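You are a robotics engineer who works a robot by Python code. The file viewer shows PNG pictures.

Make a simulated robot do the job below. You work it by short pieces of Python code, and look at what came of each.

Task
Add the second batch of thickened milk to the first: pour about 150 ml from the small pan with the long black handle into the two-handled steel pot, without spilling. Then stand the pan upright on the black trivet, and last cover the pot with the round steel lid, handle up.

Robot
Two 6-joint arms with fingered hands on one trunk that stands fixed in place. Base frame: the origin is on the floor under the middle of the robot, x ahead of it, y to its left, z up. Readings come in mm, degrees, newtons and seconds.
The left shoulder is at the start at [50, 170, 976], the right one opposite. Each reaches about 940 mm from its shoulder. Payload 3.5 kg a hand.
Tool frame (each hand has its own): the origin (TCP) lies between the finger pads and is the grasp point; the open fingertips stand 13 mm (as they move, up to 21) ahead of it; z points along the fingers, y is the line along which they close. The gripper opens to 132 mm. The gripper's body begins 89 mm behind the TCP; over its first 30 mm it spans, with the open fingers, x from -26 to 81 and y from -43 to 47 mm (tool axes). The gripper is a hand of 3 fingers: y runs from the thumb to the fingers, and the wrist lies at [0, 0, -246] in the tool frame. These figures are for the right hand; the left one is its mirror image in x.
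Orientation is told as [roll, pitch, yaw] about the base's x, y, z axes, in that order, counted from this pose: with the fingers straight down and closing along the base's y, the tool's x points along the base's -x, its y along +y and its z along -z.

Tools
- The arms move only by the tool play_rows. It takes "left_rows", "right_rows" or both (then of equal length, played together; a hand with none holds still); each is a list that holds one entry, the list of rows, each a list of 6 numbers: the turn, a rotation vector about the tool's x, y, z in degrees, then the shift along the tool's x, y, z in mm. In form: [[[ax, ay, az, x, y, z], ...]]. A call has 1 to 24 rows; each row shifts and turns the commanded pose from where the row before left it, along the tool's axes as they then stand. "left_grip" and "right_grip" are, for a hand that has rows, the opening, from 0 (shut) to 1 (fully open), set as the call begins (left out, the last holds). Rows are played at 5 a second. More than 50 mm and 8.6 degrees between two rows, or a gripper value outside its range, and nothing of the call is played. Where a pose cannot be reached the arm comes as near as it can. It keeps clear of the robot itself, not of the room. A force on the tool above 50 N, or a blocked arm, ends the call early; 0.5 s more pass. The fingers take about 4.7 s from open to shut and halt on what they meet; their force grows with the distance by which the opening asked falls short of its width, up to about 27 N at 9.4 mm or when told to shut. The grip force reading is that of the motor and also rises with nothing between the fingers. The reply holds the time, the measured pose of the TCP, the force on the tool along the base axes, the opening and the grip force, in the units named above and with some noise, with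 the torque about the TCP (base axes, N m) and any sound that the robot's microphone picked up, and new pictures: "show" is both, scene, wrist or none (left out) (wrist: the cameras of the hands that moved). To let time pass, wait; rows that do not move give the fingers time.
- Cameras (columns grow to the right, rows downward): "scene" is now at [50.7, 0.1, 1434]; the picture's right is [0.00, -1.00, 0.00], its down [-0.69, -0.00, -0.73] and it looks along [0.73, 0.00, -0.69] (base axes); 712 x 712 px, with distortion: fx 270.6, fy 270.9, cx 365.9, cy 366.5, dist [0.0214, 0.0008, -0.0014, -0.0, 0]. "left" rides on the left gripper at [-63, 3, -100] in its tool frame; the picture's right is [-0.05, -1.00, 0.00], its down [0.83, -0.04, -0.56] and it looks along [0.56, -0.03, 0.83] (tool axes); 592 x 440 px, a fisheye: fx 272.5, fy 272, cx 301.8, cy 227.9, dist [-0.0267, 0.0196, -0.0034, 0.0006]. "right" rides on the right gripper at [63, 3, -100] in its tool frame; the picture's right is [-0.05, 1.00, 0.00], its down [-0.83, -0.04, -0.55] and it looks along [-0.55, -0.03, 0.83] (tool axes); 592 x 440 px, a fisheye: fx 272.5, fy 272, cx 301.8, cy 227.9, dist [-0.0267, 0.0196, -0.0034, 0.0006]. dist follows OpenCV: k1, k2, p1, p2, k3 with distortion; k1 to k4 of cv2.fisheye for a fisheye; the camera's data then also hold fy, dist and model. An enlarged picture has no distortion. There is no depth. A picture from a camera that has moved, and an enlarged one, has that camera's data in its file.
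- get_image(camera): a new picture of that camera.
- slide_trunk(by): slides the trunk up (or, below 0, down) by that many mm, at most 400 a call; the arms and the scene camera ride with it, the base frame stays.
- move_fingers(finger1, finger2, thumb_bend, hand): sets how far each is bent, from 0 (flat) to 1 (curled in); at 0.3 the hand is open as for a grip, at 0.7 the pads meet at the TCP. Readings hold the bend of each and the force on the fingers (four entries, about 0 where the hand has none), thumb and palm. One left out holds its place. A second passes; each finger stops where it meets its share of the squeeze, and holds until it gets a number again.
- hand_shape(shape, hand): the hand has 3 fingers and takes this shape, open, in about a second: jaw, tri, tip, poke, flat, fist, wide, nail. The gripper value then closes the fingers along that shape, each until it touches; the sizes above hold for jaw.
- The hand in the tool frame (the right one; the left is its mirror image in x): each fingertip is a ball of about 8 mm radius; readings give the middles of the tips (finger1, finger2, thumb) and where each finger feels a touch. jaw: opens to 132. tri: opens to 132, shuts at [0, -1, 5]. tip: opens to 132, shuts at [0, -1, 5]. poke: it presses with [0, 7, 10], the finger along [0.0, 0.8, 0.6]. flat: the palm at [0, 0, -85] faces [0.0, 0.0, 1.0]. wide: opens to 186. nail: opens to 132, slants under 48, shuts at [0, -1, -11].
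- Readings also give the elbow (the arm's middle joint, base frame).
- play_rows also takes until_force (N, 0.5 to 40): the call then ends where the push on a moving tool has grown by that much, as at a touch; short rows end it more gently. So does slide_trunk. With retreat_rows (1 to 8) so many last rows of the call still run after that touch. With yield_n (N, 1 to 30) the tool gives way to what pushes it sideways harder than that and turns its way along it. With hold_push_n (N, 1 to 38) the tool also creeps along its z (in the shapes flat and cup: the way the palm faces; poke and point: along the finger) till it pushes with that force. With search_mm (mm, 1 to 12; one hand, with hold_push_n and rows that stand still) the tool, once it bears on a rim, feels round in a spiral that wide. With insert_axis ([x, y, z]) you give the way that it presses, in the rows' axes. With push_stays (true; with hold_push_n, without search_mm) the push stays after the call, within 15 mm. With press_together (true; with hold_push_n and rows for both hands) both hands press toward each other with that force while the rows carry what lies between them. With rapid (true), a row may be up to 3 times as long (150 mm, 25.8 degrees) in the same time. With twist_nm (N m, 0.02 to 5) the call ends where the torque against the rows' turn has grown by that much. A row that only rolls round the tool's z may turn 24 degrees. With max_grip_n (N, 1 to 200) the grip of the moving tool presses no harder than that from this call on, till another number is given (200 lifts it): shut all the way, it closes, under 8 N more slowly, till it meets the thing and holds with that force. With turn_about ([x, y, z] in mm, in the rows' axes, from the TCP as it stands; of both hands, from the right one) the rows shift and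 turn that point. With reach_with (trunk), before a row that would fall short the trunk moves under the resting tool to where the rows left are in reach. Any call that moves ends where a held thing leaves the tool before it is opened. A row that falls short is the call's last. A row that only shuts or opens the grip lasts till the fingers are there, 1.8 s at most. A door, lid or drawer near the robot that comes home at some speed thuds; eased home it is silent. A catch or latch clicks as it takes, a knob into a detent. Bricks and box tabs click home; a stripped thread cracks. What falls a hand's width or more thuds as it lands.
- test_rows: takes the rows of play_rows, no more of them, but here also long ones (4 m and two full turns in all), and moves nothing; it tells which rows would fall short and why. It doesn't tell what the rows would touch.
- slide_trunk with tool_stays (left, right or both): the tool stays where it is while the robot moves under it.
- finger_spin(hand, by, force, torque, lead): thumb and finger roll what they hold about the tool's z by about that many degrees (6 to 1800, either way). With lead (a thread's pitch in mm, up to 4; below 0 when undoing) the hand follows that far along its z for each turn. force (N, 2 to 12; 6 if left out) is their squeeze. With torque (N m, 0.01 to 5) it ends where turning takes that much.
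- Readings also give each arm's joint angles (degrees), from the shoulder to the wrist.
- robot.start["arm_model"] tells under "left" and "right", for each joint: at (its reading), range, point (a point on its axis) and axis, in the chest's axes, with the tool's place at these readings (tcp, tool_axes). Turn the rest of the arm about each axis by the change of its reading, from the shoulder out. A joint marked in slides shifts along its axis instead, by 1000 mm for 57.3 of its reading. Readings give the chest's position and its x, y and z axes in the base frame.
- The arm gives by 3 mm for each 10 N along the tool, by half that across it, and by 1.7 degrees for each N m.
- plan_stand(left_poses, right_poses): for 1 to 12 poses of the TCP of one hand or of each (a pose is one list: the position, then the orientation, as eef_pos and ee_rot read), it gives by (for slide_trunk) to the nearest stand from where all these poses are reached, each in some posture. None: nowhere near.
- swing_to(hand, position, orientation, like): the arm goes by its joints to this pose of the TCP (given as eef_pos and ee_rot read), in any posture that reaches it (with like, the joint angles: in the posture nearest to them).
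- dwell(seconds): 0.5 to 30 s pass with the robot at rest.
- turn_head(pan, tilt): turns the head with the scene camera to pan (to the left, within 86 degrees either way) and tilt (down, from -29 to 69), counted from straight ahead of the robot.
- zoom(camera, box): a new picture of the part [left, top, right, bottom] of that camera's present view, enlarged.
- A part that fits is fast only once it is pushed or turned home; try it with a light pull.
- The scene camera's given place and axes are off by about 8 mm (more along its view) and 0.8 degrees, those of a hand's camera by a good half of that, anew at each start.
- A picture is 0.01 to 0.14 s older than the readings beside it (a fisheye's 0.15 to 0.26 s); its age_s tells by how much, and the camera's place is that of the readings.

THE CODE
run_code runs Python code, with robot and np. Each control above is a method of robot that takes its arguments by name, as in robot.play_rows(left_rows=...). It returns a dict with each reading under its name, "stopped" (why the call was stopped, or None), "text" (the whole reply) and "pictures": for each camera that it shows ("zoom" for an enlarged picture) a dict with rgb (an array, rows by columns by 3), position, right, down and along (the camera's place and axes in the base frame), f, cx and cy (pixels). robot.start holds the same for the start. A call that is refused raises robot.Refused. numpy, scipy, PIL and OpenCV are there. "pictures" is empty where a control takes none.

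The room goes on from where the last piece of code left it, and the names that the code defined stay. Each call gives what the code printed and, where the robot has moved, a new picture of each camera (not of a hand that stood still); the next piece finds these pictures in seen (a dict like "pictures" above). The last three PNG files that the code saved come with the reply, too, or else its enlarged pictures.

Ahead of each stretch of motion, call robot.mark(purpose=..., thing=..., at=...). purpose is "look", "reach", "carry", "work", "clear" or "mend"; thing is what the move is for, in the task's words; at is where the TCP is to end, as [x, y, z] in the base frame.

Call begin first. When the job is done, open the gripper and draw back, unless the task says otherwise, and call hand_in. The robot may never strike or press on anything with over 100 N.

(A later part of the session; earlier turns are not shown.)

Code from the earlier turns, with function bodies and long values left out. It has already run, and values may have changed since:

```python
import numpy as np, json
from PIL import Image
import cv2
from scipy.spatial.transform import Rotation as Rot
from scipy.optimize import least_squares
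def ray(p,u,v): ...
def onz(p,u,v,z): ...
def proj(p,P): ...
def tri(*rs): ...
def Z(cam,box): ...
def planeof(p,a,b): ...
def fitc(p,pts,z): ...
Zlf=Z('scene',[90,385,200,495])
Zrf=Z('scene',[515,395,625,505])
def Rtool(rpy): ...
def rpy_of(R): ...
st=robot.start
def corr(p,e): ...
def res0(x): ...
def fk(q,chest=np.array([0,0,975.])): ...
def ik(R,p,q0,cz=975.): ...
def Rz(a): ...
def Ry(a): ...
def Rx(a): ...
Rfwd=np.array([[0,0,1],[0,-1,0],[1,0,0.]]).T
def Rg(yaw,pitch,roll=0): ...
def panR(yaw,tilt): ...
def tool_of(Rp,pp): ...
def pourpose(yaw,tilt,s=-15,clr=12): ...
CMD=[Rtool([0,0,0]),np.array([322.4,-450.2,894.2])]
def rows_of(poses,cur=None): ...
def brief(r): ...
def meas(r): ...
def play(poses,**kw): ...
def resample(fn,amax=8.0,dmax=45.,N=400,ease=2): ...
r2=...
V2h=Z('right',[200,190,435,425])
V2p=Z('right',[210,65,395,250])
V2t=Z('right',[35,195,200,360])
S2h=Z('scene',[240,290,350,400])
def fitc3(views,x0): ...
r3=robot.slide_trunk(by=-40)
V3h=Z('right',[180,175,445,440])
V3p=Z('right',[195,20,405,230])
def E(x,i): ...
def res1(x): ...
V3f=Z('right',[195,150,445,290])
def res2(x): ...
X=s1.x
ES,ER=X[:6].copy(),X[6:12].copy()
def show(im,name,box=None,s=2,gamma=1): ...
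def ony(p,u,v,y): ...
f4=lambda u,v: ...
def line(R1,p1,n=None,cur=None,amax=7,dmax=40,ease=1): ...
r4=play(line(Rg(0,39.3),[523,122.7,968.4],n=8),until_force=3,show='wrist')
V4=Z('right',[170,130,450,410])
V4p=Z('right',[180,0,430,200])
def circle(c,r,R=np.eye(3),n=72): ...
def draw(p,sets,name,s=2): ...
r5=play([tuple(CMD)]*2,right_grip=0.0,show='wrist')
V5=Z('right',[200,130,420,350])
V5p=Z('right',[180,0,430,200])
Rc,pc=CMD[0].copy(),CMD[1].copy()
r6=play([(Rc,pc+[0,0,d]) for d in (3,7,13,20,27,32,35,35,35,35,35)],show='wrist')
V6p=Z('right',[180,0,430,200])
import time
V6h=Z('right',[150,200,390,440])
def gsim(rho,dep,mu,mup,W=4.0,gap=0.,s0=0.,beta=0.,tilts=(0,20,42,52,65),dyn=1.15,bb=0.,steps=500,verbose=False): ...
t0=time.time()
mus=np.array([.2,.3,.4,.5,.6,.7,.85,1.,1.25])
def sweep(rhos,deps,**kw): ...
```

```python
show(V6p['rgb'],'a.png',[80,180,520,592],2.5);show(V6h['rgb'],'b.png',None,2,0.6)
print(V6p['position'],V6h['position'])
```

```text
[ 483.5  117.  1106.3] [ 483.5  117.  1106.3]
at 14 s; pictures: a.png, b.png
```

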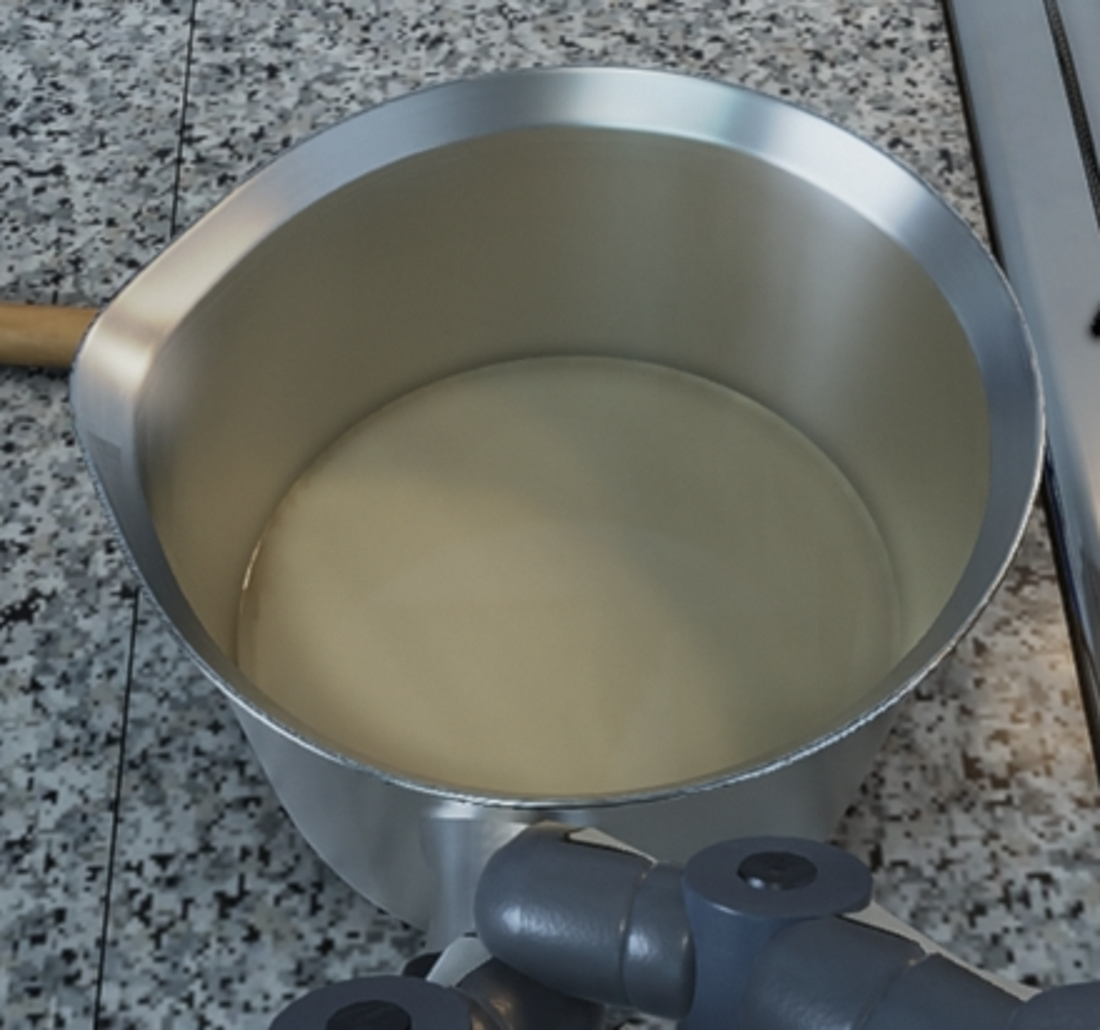

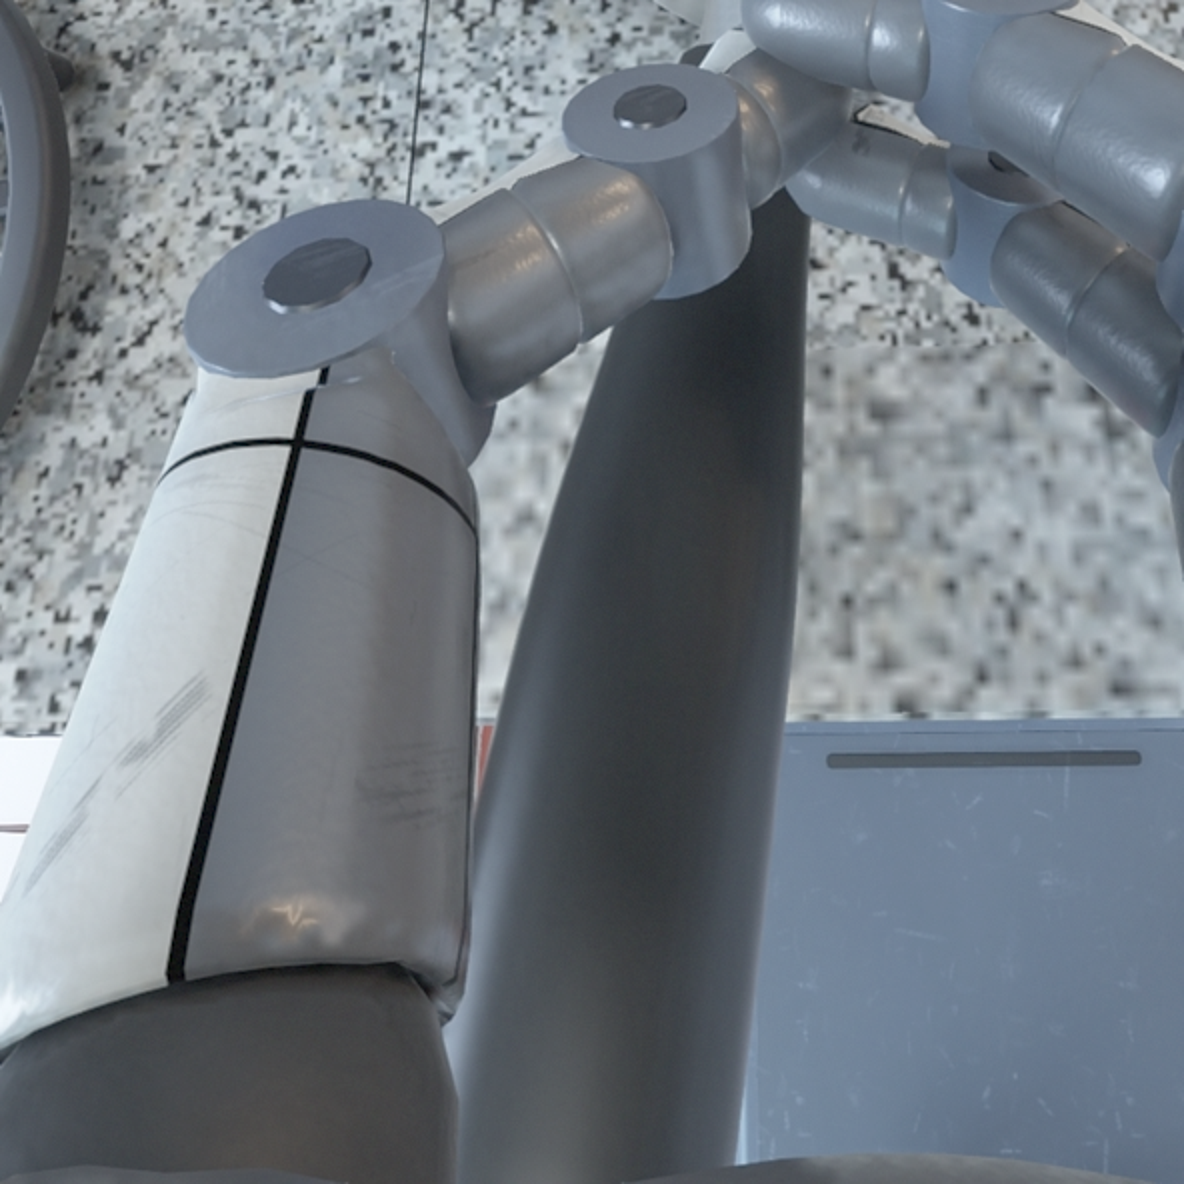

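```python
ZC=902.3
sift=cv2.SIFT_create(4000)
def feats(p):
    k,d=sift.detectAndCompute(cv2.cvtColor(np.ascontiguousarray(p['rgb']),cv2.COLOR_RGB2GRAY),None);return np.array([a.pt for a in k]),d
MP=[];MD=[]
for p,i in((V2h,2),(V2p,2),(V2t,2),(V3h,3),(V3p,3),(V3f,3)):
    k,d=feats(p);c=corr(p,E(X,i));P=np.array([onz(c,*uv,ZC) for uv in k]);ok=(P[:,0]>430)&(P[:,1]>15)&(P[:,0]<950)
    MP.append(P[ok]);MD.append(d[ok])
def register(ps):
    obs=[]
    for p in ps:
        k,d=feats(p);c=corr(p,ER);W=[];U=[]
        for P,D in zip(MP,MD):
            for a,b in cv2.BFMatcher().knnMatch(d,D,k=2):
                if a.distance<.8*b.distance and np.linalg.norm(onz(c,*k[a.queryIdx],ZC)-P[a.trainIdx])<9: W.append(P[a.trainIdx]);U.append(k[a.queryIdx])
        if W: obs.append((p,np.array(W),np.array(U)))
    f=lambda e:np.concatenate([(proj(corr(p,ER+e),W)-U).ravel() for p,W,U in obs]+[e[:3]/.1,e[3:]/1])
    s=least_squares(f,np.zeros(6)+.01,loss='soft_l1');print('reg',sum(len(o[1]) for o in obs),s.x,np.median(np.abs(s.fun)).round(2));return ER+s.x
def toolpose(p,e,r):
    c0=corr(p,ER);c1=corr(p,e);M0=np.stack([c0[k] for k in('right','down','along')],1);M1=np.stack([c1[k] for k in('right','down','along')],1)
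    R,t=meas(r);D=M1@M0.T;return D@R,c1['position']+D@(t-c0['position'])
for nm,ps,r in(('2',[V2h,V2p,V2t],r2),('3',[V3h,V3p],r3),('4',[V4,V4p],r4),('5',[V5,V5p],r5),('6',[V6p,V6h],r6)):
    e=register(ps);R,t=toolpose(ps[0],e,r);print(nm,t,rpy_of(R),r['right_eef_pos'],r['right_ee_rot'])
e6=e
fa=lambda u,v:(80+(u+.5)/2.5-.5,180+(v+.5)/2.5-.5)
rim6=[fa(*u) for u in[(400,97),(590,66),(760,92),(900,162),(1000,262),(1047,400),(1022,530),(950,652),(800,757),(600,810),(400,787),(280,730)]]
print(fitc(corr(V6p,e6),rim6,972.2))
c6=corr(V6h,e6)
for v,(a,b),z in [(350,(607,806),969),(450,(572,803),974),(600,(528,796),980),(750,(492,781),984),(1100,(432,746),991)]:
    A=onz(c6,a/2,v/2,z+1);B=onz(c6,b/2,v/2,z+1);print((A+B)/2,np.linalg.norm(A-B),B)
```

```text
reg 16039 [-0.22  0.07 -0.28  1.16  0.26  1.53] 0.06
2 [ 512.02  122.18 1048.49] [  0.65  53.48 179.74] [512.2, 123.4, 1050.2] [0.4, 53.7, 179.3]
reg 11319 [ 0.18 -0.15  0.03 -1.18  0.17 -1.32] 0.06
3 [ 514.5   123.94 1010.86] [  0.25  53.89 179.21] [514.7, 122.5, 1009.5] [0.5, 53.7, 179.4]
reg 7214 [ 0.55 -0.12  0.35 -2.68  2.31 -0.89] 0.08
4 [521.06 123.23 969.61] [  0.08  51.35 179.94] [522.4, 120.3, 969.0] [0.4, 50.8, -179.5]
reg 4882 [ 0.14 -0.29 -0.11 -0.79  0.8  -0.08] 0.09
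5 [522.43 121.29 969.46] [   0.12   51.05 -179.61] [522.9, 119.9, 969.5] [0.5, 50.9, -179.5]
reg 1957 [ 0.23 -0.28 -0.06 -1.61  4.15  6.63] 0.07
6 [520.48 123.08 987.65] [  -0.18   50.94 -179.66] [522.0, 120.6, 995.0] [0.2, 50.7, -179.5]
(array([622.24, 118.29,  69.78]), np.float64(0.6742399257320528))
[489.32 138.53 970.  ] 27.167897725854978 [488.99 124.95 970.  ]
[476.93 140.38 975.  ] 29.43998619159885 [476.64 125.67 975.  ]
[461.11 142.45 981.  ] 31.149179231318158 [460.9  126.87 981.  ]
[447.54 144.35 985.  ] 31.1575517160545 [447.4  128.78 985.  ]
[422.24 146.84 992.  ] 29.048528784987447 [422.27 132.31 992.  ]
at 14 s; pictures: none, as the robot has not moved
```

```python
V7p=Z('right',[180,0,430,200]);V7t=Z('right',[20,100,280,360])
e7=register([V7p,V7t,V6h]);R,t=toolpose(V7p,e7,r6);print(t,rpy_of(R))
c6=corr(V6h,e7)
for v,(a,b),z in [(350,(607,806),974),(450,(572,803),978),(600,(528,796),983),(750,(492,781),987),(1100,(432,746),993)]:
    A=onz(c6,a/2,v/2,z+1);B=onz(c6,b/2,v/2,z+1);print((A+B)/2,np.linalg.norm(A-B),B)
draw(corr(V7p,e7),[(circle([627,118,972.2],69.6),(255,0,0)),(circle([627,118,922.7],63.8),(0,0,255))],'a.png')
```

```text
reg 2053 [ 0.23 -0.27 -0.06 -1.64  4.15  6.63] 0.08
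[520.47 123.1  987.66] [  -0.17   50.94 -179.65]
[489.14 137.96 975.  ] 26.105450446615524 [488.83 124.91 975.  ]
[477.19 139.85 979.  ] 28.481349884737813 [476.9  125.62 979.  ]
[461.72 141.98 984.  ] 30.34921585510099 [461.51 126.81 984.  ]
[448.53 143.82 988.  ] 30.32883686868126 [448.39 128.66 988.  ]
[423.42 146.42 994.  ] 28.49898510121516 [423.44 132.17 994.  ]
at 14 s; pictures: a.png
```

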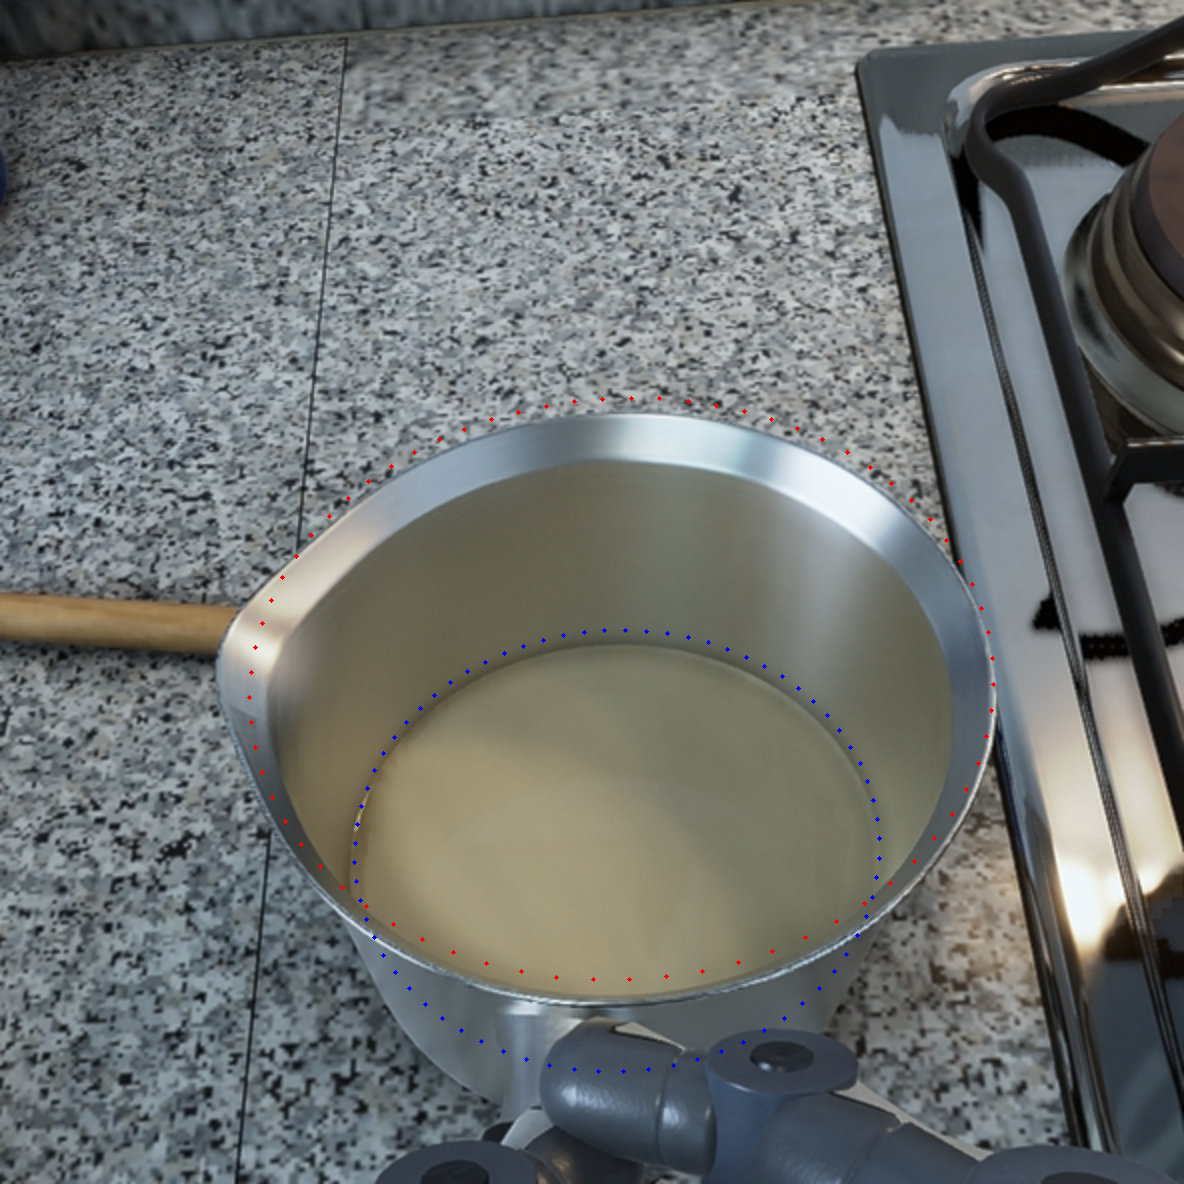

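```python
def grasp_pose(c,yaw,rho,alpha,dep,s=0.,lat=0.):
    Hh=Rz(yaw)@Ry(15.8);neck=np.array([c[0],c[1],965.0])+Rz(yaw)@[-104.2,0,0]
    Hr=Hh@Rx(rho);R=Hr@Ry(alpha)@Rfwd
    return R,neck+Hr@[s,lat,-dep]-4.5*R[:,2]
Rn,pn=grasp_pose((626,118.3),-8,25,29,6);print(pn,ik(Rn,pn,r6['right_joint angles'],935))
Rn0,pn0=grasp_pose((626,118.3),-8,25,31,-32);print(pn0,ik(Rn0,pn0,r6['right_joint angles'],935))
ps=line(Rn0,pn0,n=8)
ps=[(R,p+[0,0,h]) for (R,p),h in zip(ps,[4,7,8,8,7,5,2,0])]
print(robot.test_rows(right_rows=[rows_of(ps+[(Rn,pn)])])['text'])
robot.mark(purpose='mend',thing='small pan with the long black handle',at=[float(v) for v in pn.round()])
r7=play(ps,right_grip=0.42,show='wrist')
V8p=Z('right',[180,10,430,260]);V8h=Z('right',[180,180,440,440])
```

```text
[518.36 135.06 962.74] [-44.46 115.39   0.     1.28 -27.61 -74.9  156.73]
[525.51 117.78 995.98] [-40.97 120.05   0.     2.05 -23.01 -78.67 151.4 ]
every row is in reach
right fingertips at the last pose, as now bent (base frame): [[527.0, 128.0, 967.0], [511.0, 134.0, 950.0], [522.0, 142.0, 965.0]]
stopped None t 15.8
  right_eef_pos [524.1, 117.8, 995.0]
  right_ee_rot [-30.6, 37.4, 144.8]
  right_contact_force [0.4, -0.3, -1.2]
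  right_wrist_torque [-0.01, 0.04, 0.04]
  right_grip_width 54.2
  right_grip_force 0.2
  right_finger forces [0.0, 0.1, 0.0, 0.1, 0.0, 0.1]
  right_fingertips [[11.8, 35.1, 5.2], [-11.5, 36.9, 5.5], [0.7, -36.4, 3.2]]
  right_joint angles [-41.1, 119.9, 0.0, 2.0, -23.3, -78.7, 151.8]
  chest position [-0.5, 1.0, 935.8]
 * right joints allow a turn about the tool's z of [20.0, -320.0]
  cmd [525.51 117.78 995.98] [-30.79  37.39 144.87]
at 16 s; pictures: scene, right, 056_zoom.png, 057_zoom.png
```

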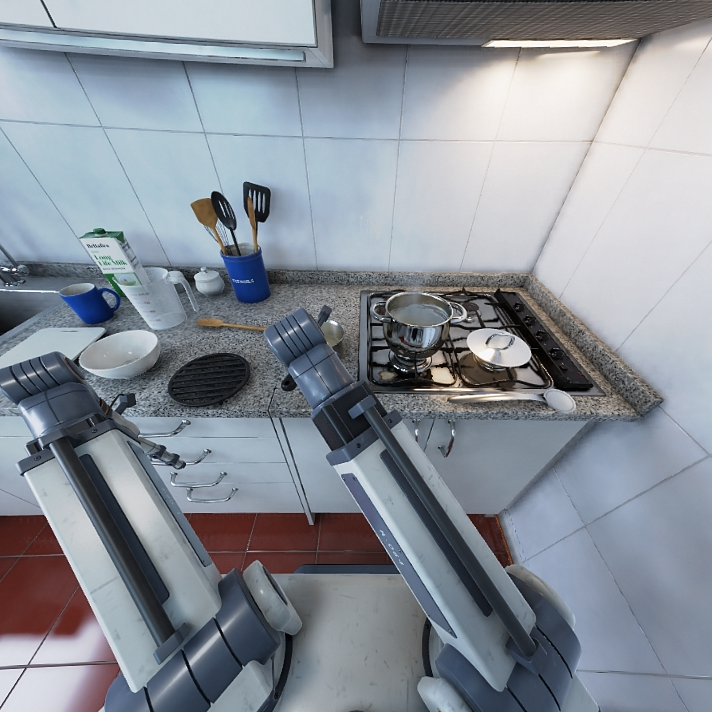

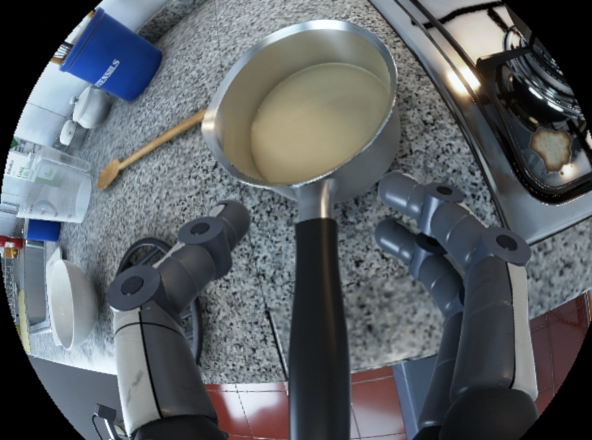

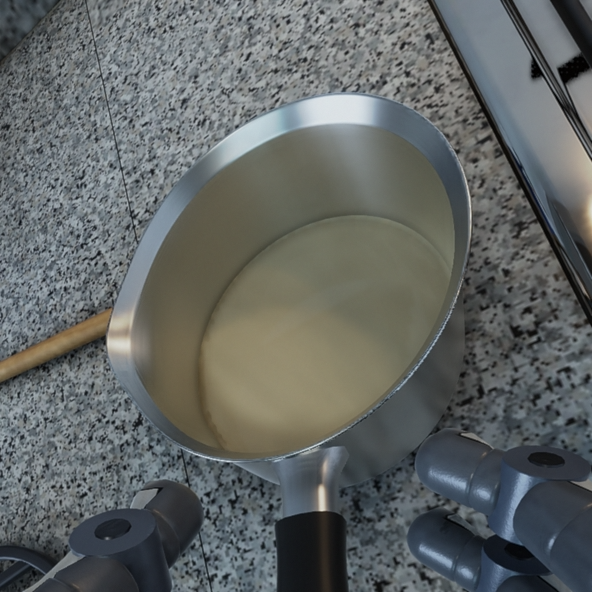

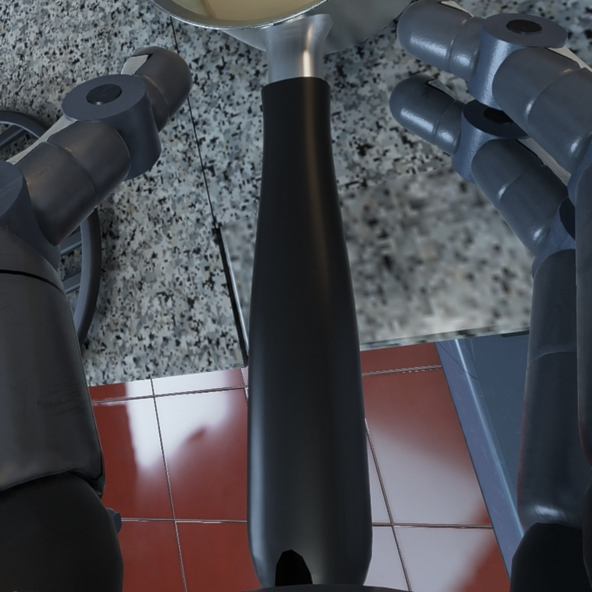

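```python
e8=register([V8p,V8h]);R,t=toolpose(V8p,e8,r7);print(t,rpy_of(R))
rim8=[(220,143),(280,108),(345,93),(405,106),(450,145),(471,210),(461,290),(425,360),(370,413),(300,453),(240,463),(180,447)]
c8=corr(V8p,e8);cc=fitc(c8,rim8,972.2);print(cc)
# handle stations in the pan frame: x, z(centre), half width, half thickness
HS=np.array([[-91.5,961,12.3,8.8],[-110.5,966.7,11.7,8.6],[-127,971.6,12.7,9.2],[-141.5,976,14.2,10],[-161,981.8,15.4,10.6],[-177,986,15.7,10.7],[-191,989.7,15.5,10.7],[-203,992.7,15.2,10.5]])
def handle_sil(c,cen,yaw,HS=HS):
    out=[]
    for xx,zz,a,b in HS:
        t=np.linspace(0,2*np.pi,120);e=2/2.3
        P=np.stack([0*t,a*np.sign(np.cos(t))*np.abs(np.cos(t))**e,b*np.sign(np.sin(t))*np.abs(np.sin(t))**e],1)@Ry(15.8).T+[xx,0,zz]
        P=P@Rz(yaw).T+[cen[0],cen[1],0];uv=proj(c,P);out+=[P[uv[:,0].argmin()],P[uv[:,0].argmax()]]
    return np.array(out)
c8h=corr(V8h,e8)
draw(c8h,[(handle_sil(c8h,cc[0],-8),(255,0,0)),(np.array([[-89.3,-.5,969.5],[-202.4,0,1003]])@Rz(-8).T+[*cc[0][:2],0],(0,255,0))],'a.png')
S8=Z('scene',[250,335,350,435]);Image.fromarray(S8['rgb']).save('b.png')
```

```text
reg 2489 [ 0.64  1.99 -2.11 -8.15  3.61 -0.69] 0.11
[523.09 121.82 997.41] [-28.35  39.34 147.59]
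(array([621.53, 118.49,  69.38]), np.float64(0.5135106887647396))
at 16 s; pictures: a.png, b.png
```

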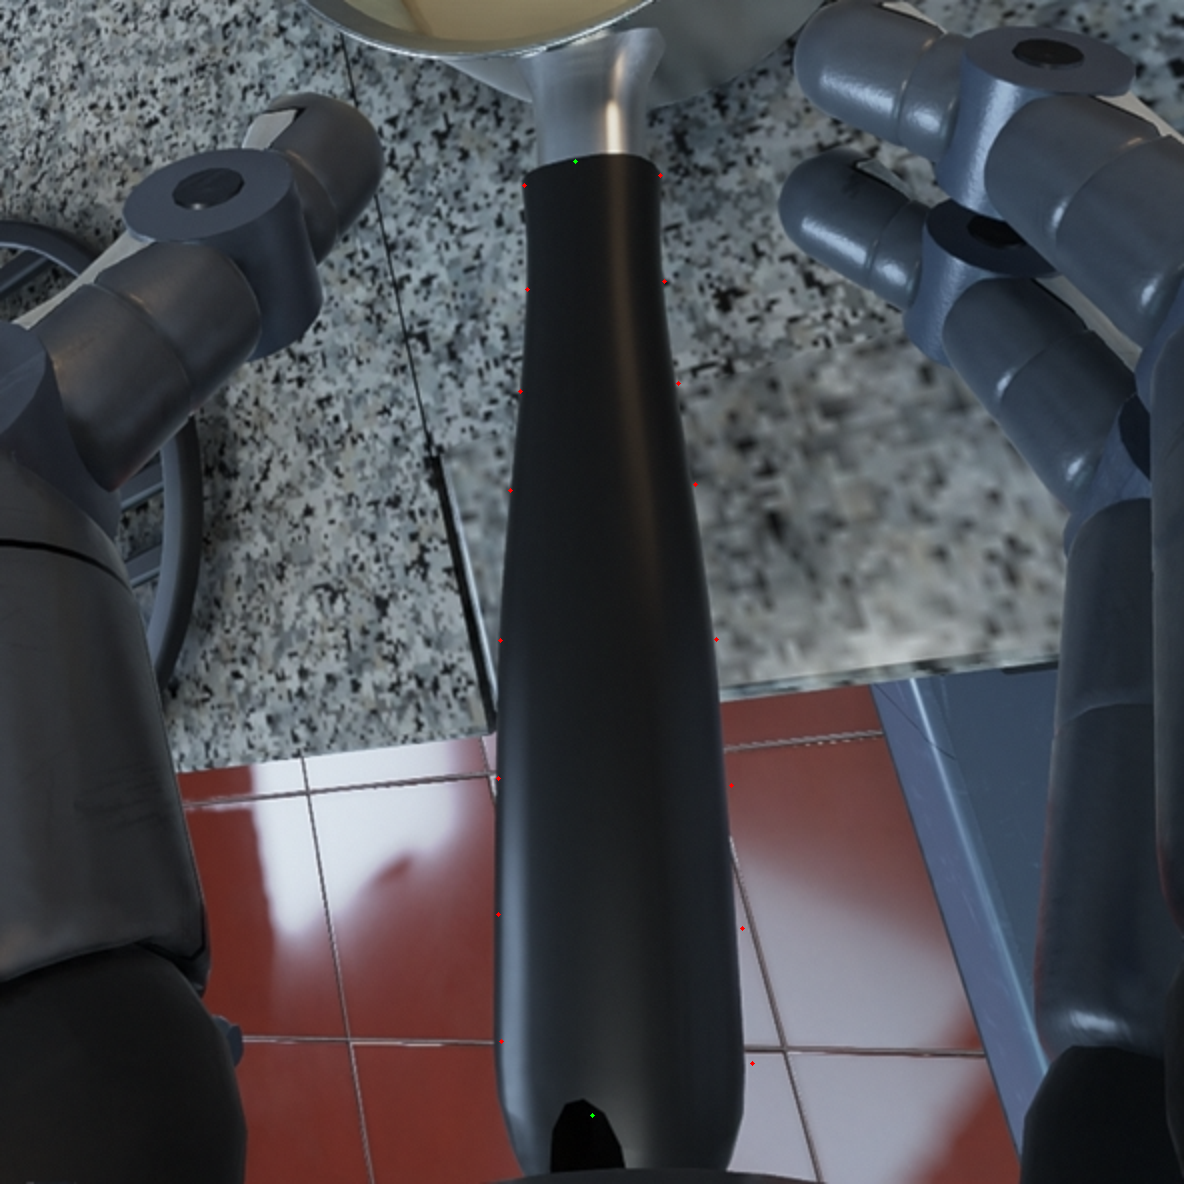

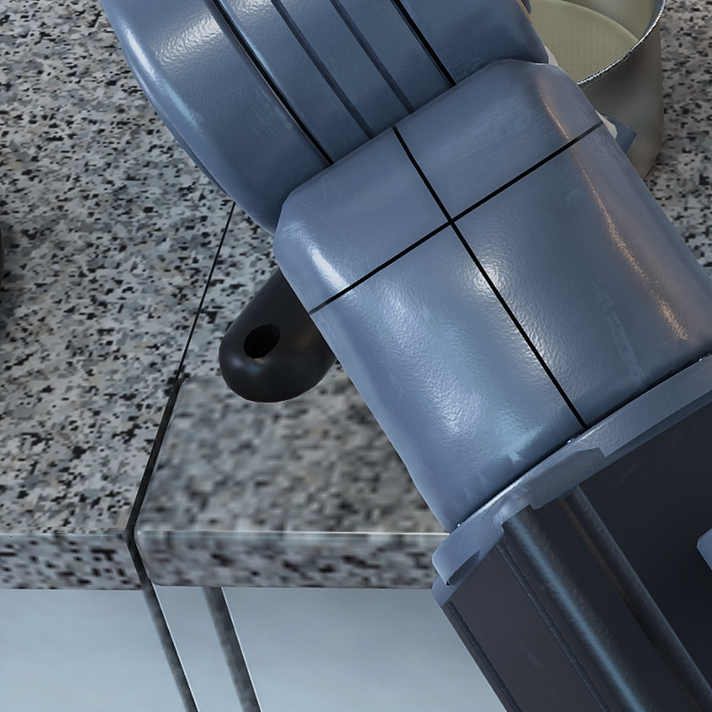

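```python
PC=(622,118.4);PY=-8.25
ps=line(*grasp_pose(PC,PY,25,30,6.5,lat=1),n=8)+[grasp_pose(PC,PY,25,a,6.5,lat=1) for a in np.arange(29.5,22.9,-.5)]
print(len(ps))
r8=play(ps,until_force=1.3,show='wrist')
def relgrasp(r):
    R,p=meas(r);Hr=Rz(PY)@Ry(15.8)@Rx(25);neck=np.array([*PC,965.0])+Rz(PY)@[-104.2,0,0]
    print('tip centre s,lat,up',Hr.T@(p+4.5*R[:,2]-neck),'rot',np.degrees(Rot.from_matrix(Hr.T@R@Rfwd.T).as_rotvec()))
relgrasp(r8)
V9=Z('right',[170,160,450,440]);S9=Z('scene',[250,335,350,435])
```

```text
22
stopped None t 20.5
  right_eef_pos [515.3, 137.3, 962.1]
  right_ee_rot [-34.3, 44.3, 139.2]
  right_contact_force [-0.7, 0.0, -0.5]
  right_wrist_torque [0.0, -0.01, -0.03]
  right_grip_width 54.2
  right_grip_force 0.0
  right_finger forces [0.1, 0.1, 0.1, 0.1, 0.0, 0.0]
  right_fingertips [[11.8, 35.1, 5.2], [-11.5, 36.9, 5.5], [0.7, -36.4, 3.2]]
  right_joint angles [-47.8, 113.5, 0.0, 0.7, -36.1, -72.8, 162.1]
  chest position [-0.5, 1.1, 935.8]
 * right joints allow a turn about the tool's z of [10.0, -330.0]
  cmd [514.31 136.96 962.4 ] [-34.51  44.14 138.93]
tip centre s,lat,up [ 0.98  1.42 -6.73] rot [-0.26 22.97  0.03]
at 20 s; pictures: scene, right, 061_zoom.png, 062_zoom.png
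```

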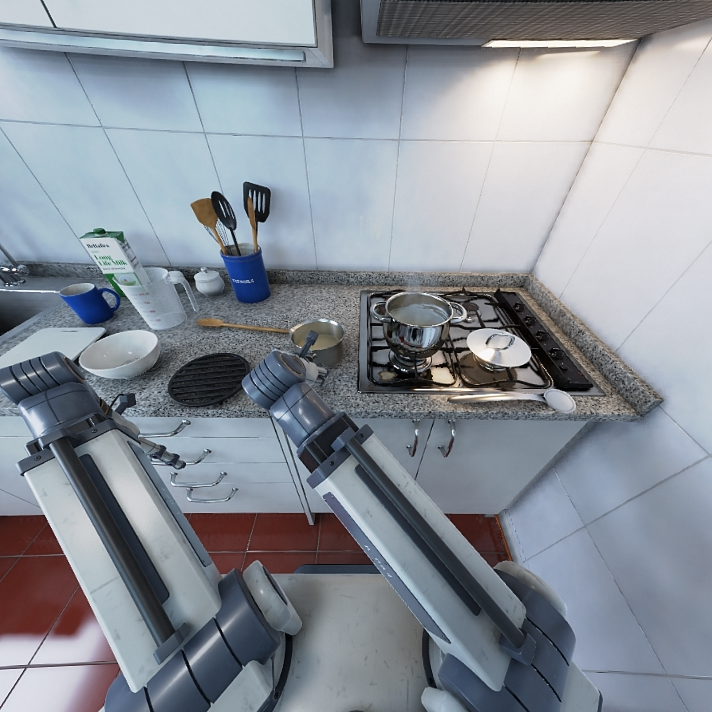

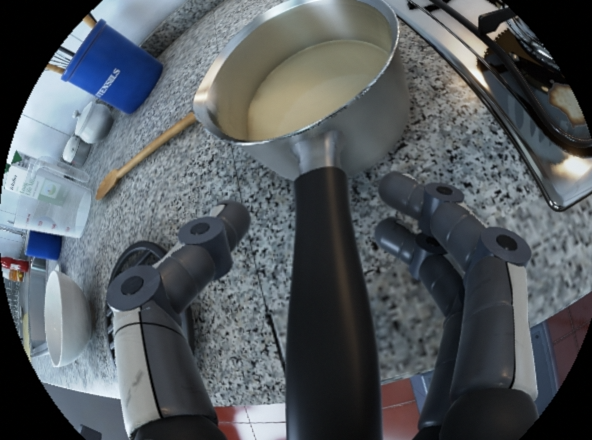

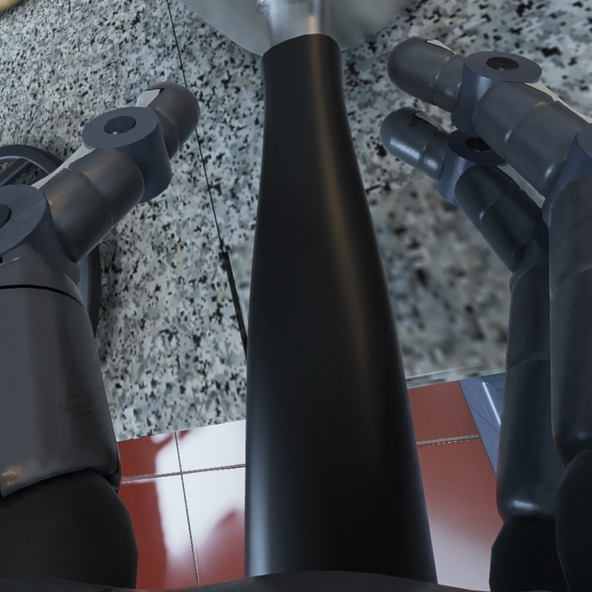

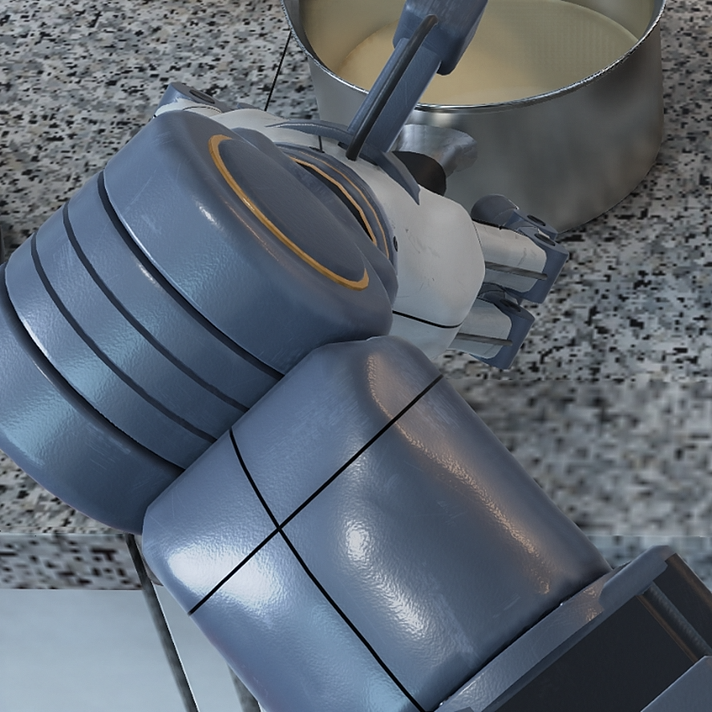

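```python
def xz_line(p,e,r,uv,hand='right'):
    R=Rtool(r[hand+'_ee_rot']);t=np.array(r[hand+'_eef_pos']);o,d=ray(corr(p,e),*uv);o=R.T@(o-t);d=R.T@d
    n=np.array([d[2],-d[0]]);n/=np.linalg.norm(n);h=n@(o[[0,2]]-[0,-115])
    if h<0:n=-n;h=-h
    k=((np.array([0,-100])-o[[0,2]])@d[[0,2]])/(d[[0,2]]@d[[0,2]])
    print(uv,'normal angle',np.degrees(np.arctan2(n[1],abs(n[0]))).round(1),'support about (0,-115)',h.round(1),'near',o+k*d)
xz_line(V9,ER,r8,(296,571))
for uv in [(399,245),(408,225),(422,211),(470,188),(520,160),(568,128)]: xz_line(Zrf,ES,st,uv)
for uv in [(316,298),(308,270),(285,248),(240,225),(190,190),(145,160)]: xz_line(Zlf,ES,st,uv,'left')
for uv in [(410,296),(455,297),(480,313),(455,484),(420,484),(490,460)]: xz_line(S2h,ES,r2,uv)
SL=Z('scene',[100,398,160,458])
e9=register([V9]);R,t=toolpose(V9,e9,r8);print(t,rpy_of(R))
c9=corr(V9,e9);draw(c9,[(handle_sil(c9,PC,PY),(255,0,0)),(np.array([[-89.3,-.5,969.5],[-202.4,0,1003]])@Rz(PY).T+[*PC,0],(0,255,0))],'a.png')
Image.fromarray(SL['rgb']).save('b.png')
Vb=Z('right',[120,380,480,440]);show(Vb['rgb'],'c.png',None,1.5,.6)
```

```text
(296, 571) normal angle 83.0 support about (0,-115) 24.2 near [  1.13  -2.5  -90.79]
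(399, 245) normal angle -33.5 support about (0,-115) 4.3 near [ -10.47   49.19 -106.94]
(408, 225) normal angle -34.2 support about (0,-115) 9.8 near [ -15.09   45.73 -110.24]
(422, 211) normal angle -34.6 support about (0,-115) 13.7 near [ -18.32   41.07 -112.63]
(470, 188) normal angle -35.3 support about (0,-115) 20.3 near [ -23.6    26.1  -116.73]
(520, 160) normal angle -36.2 support about (0,-115) 28.2 near [ -29.92   10.48 -121.92]
(568, 128) normal angle -37.3 support about (0,-115) 37.4 near [ -36.97   -4.46 -128.13]
(316, 298) normal angle -33.1 support about (0,-115) 3.0 near [  -9.4   -45.91 -106.14]
(308, 270) normal angle -34.0 support about (0,-115) 10.5 near [ -15.68  -42.37 -110.57]
(285, 248) normal angle -34.6 support about (0,-115) 16.4 near [ -20.52  -35.04 -114.18]
(240, 225) normal angle -35.3 support about (0,-115) 22.5 near [ -25.47  -21.6  -118.06]
(190, 190) normal angle -36.4 support about (0,-115) 32.0 near [ -32.9    -6.5  -124.25]
(145, 160) normal angle -37.3 support about (0,-115) 40.1 near [ -39.1     6.84 -129.81]
(410, 296) normal angle 0.7 support about (0,-115) 29.2 near [ 29.01  15.09 -99.65]
(455, 297) normal angle 0.7 support about (0,-115) 29.2 near [ 29.    27.85 -99.65]
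(480, 313) normal angle 1.2 support about (0,-115) 25.0 near [ 24.64  34.91 -99.49]
(455, 484) normal angle -6.8 support about (0,-115) 22.4 near [ -24.01   28.36 -102.85]
(420, 484) normal angle -6.8 support about (0,-115) 22.6 near [ -24.22   18.38 -102.88]
(490, 460) normal angle -6.0 support about (0,-115) 15.6 near [ -17.02   38.16 -101.77]
reg 1626 [-0.6  -0.18  0.56 -1.18  1.2   1.86] 0.1
[514.21 140.22 960.56] [-34.29  43.48 139.03]
at 20 s; pictures: a.png, b.png, c.png
```

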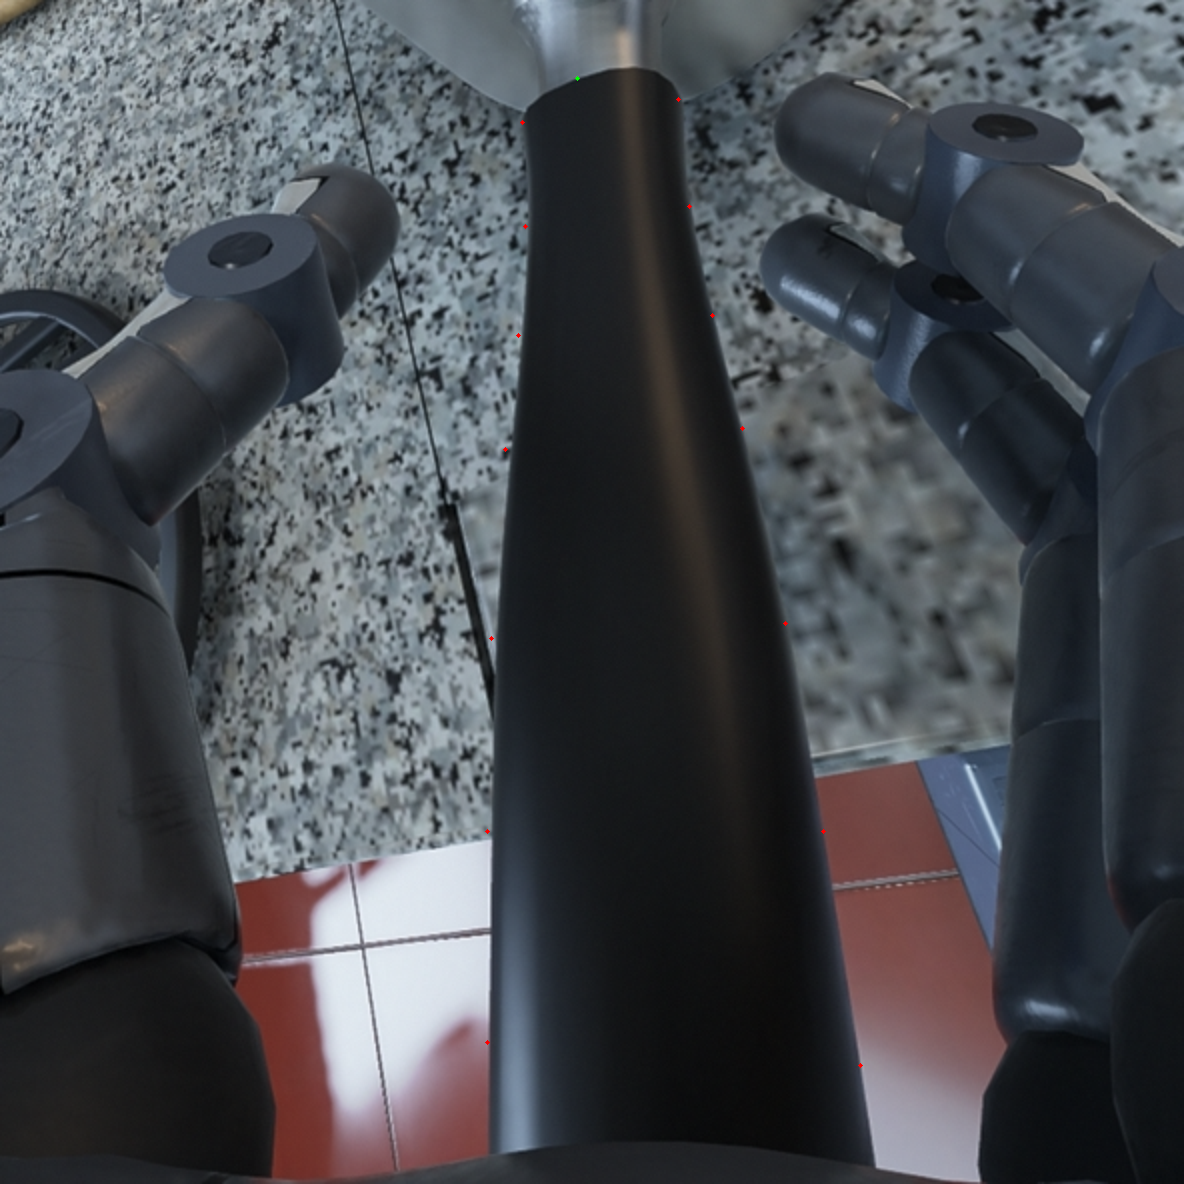

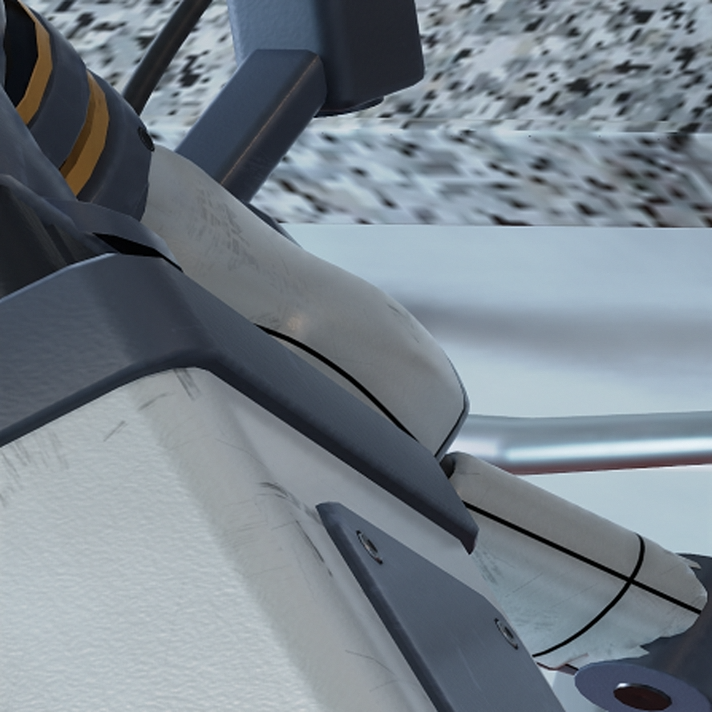

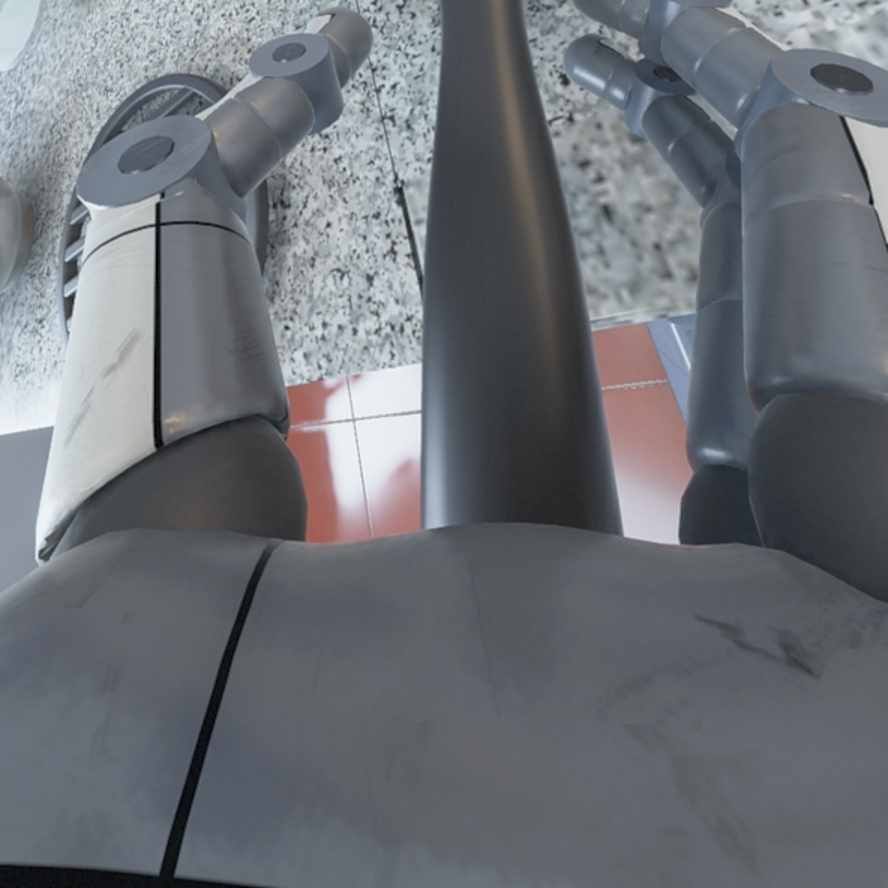

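```python
ps=line(*grasp_pose(PC,PY,25,22.6,5.2,s=5.5,lat=-1.3),n=3)+[grasp_pose(PC,PY,25,a,5.2,s=5.5,lat=-1.3) for a in np.arange(22.1,17,-.5)]
print(ik(*ps[-1],r8['right_joint angles'],935))
r9=play(ps,until_force=1.2,show='wrist');relgrasp(r9)
V10=Z('right',[170,160,450,440]);S10=Z('scene',[250,335,350,435])
```

```text
[-49.63 110.91   0.     0.37 -43.71 -70.46 167.3 ]
stopped stopped in row 12 (right hand): the force on the tool changed by as much as was asked; the commanded pose now lies on the row's line, as far along as the tool got t 23.4
  right_eef_pos [519.0, 132.7, 961.0]
  right_ee_rot [-36.7, 47.2, 135.7]
  right_contact_force [-0.6, 0.7, 1.3]
  right_wrist_torque [-0.05, 0.1, -0.03]
  right_grip_width 54.2
  right_grip_force 0.0
  right_finger forces [0.0, 0.0, 0.0, 0.0, 0.0, 0.9]
  right_fingertips [[11.8, 35.1, 5.2], [-11.5, 36.9, 5.5], [0.7, -36.4, 3.2]]
  right_joint angles [-48.6, 111.9, 0.0, 0.5, -40.7, -71.2, 165.3]
  chest position [-0.5, 1.1, 935.8]
 * right joints allow a turn about the tool's z of [0.0, -330.0]
 * stopped in row 12 (right hand) the force on the tool changed by as much as was asked; the commanded pose now lies on the row's line, as far along as the tool got
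  cmd [519.  132.7 961. ] [-36.7  47.2 135.7]
tip centre s,lat,up [ 5.54 -2.18 -4.65] rot [ 0.02 19.2  -0.13]
at 23 s; pictures: scene, right, 067_zoom.png, 068_zoom.png
```

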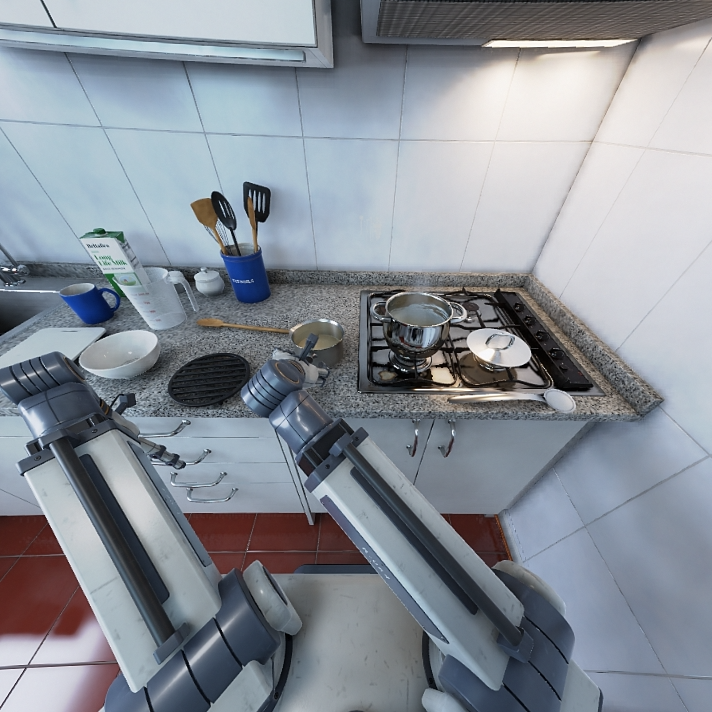

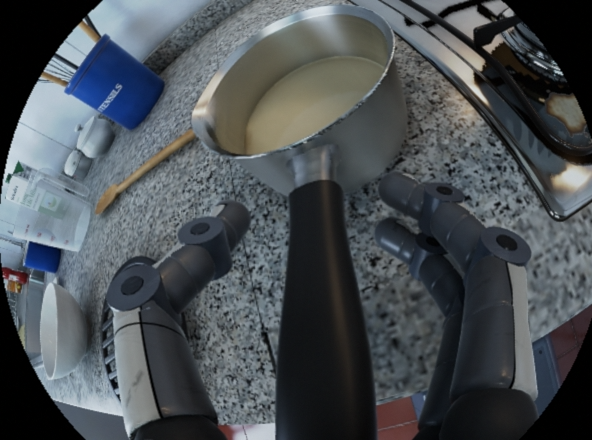

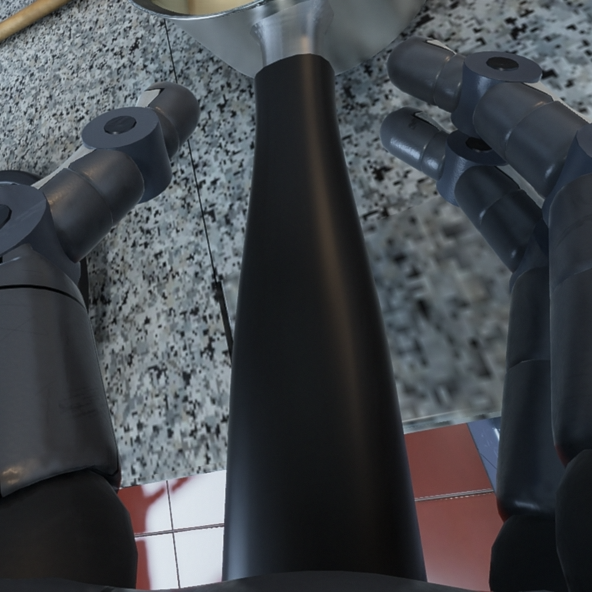

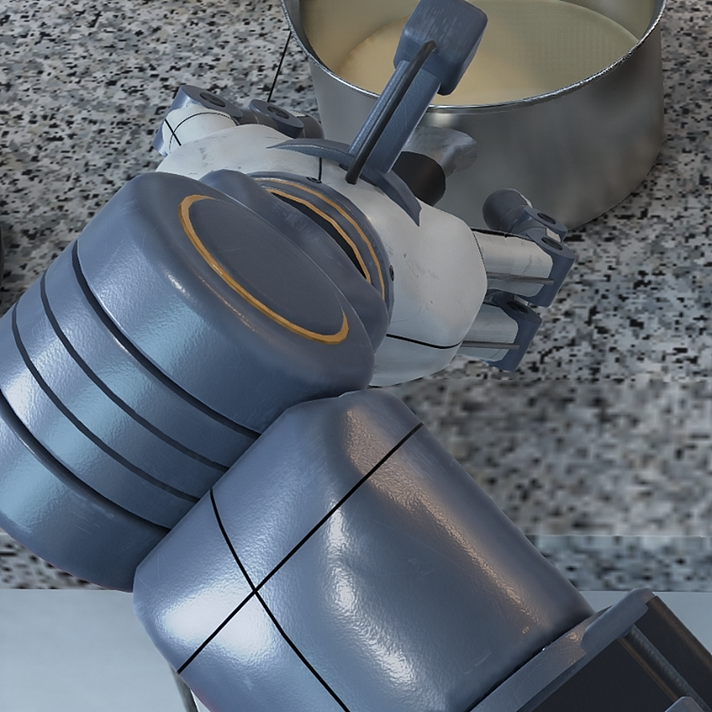

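```python
CMD[:]=grasp_pose(PC,PY,25,18.9,5.2,s=5.5,lat=-1.3)
r10=play([tuple(CMD)]*1,right_grip=0.0,show='wrist');relgrasp(r10)
V11=Z('right',[200,130,420,350])
V11p=Z('right',[180,0,430,200])
```

```text
stopped None t 26.1
  right_eef_pos [520.3, 133.2, 961.1]
  right_ee_rot [-36.7, 47.0, 135.6]
  right_contact_force [1.1, 0.3, 0.5]
  right_wrist_torque [0.08, 0.07, 0.0]
  right_grip_width 15.3
  right_grip_force 27.1
  right_finger forces [13.3, 10.5, 0.1, 0.0, 23.9, 1.4]
  right_fingertips [[11.7, 16.3, 4.7], [-12.4, 9.2, 4.4], [0.1, -16.4, 4.0]]
  right_joint angles [-48.6, 111.8, 0.0, 0.5, -40.7, -71.1, 165.4]
  chest position [-0.4, 1.1, 935.8]
 * left_mean force [0.15, -0.11, -0.04]
 * right_mean force [0.35, 0.28, 0.83]
 * right_touch [[9.9, 12.1, 5.6], [-6.9, 6.2, 3.8], [-1.2, -11.4, 3.7]]
 * right joints allow a turn about the tool's z of [0.0, -330.0]
  cmd [519.06 133.73 960.87] [-36.98  47.46 135.49]
tip centre s,lat,up [ 6.68 -1.39 -4.56] rot [ 0.18 19.32 -0.23]
at 26 s; pictures: scene, right, 071_zoom.png, 072_zoom.png
```

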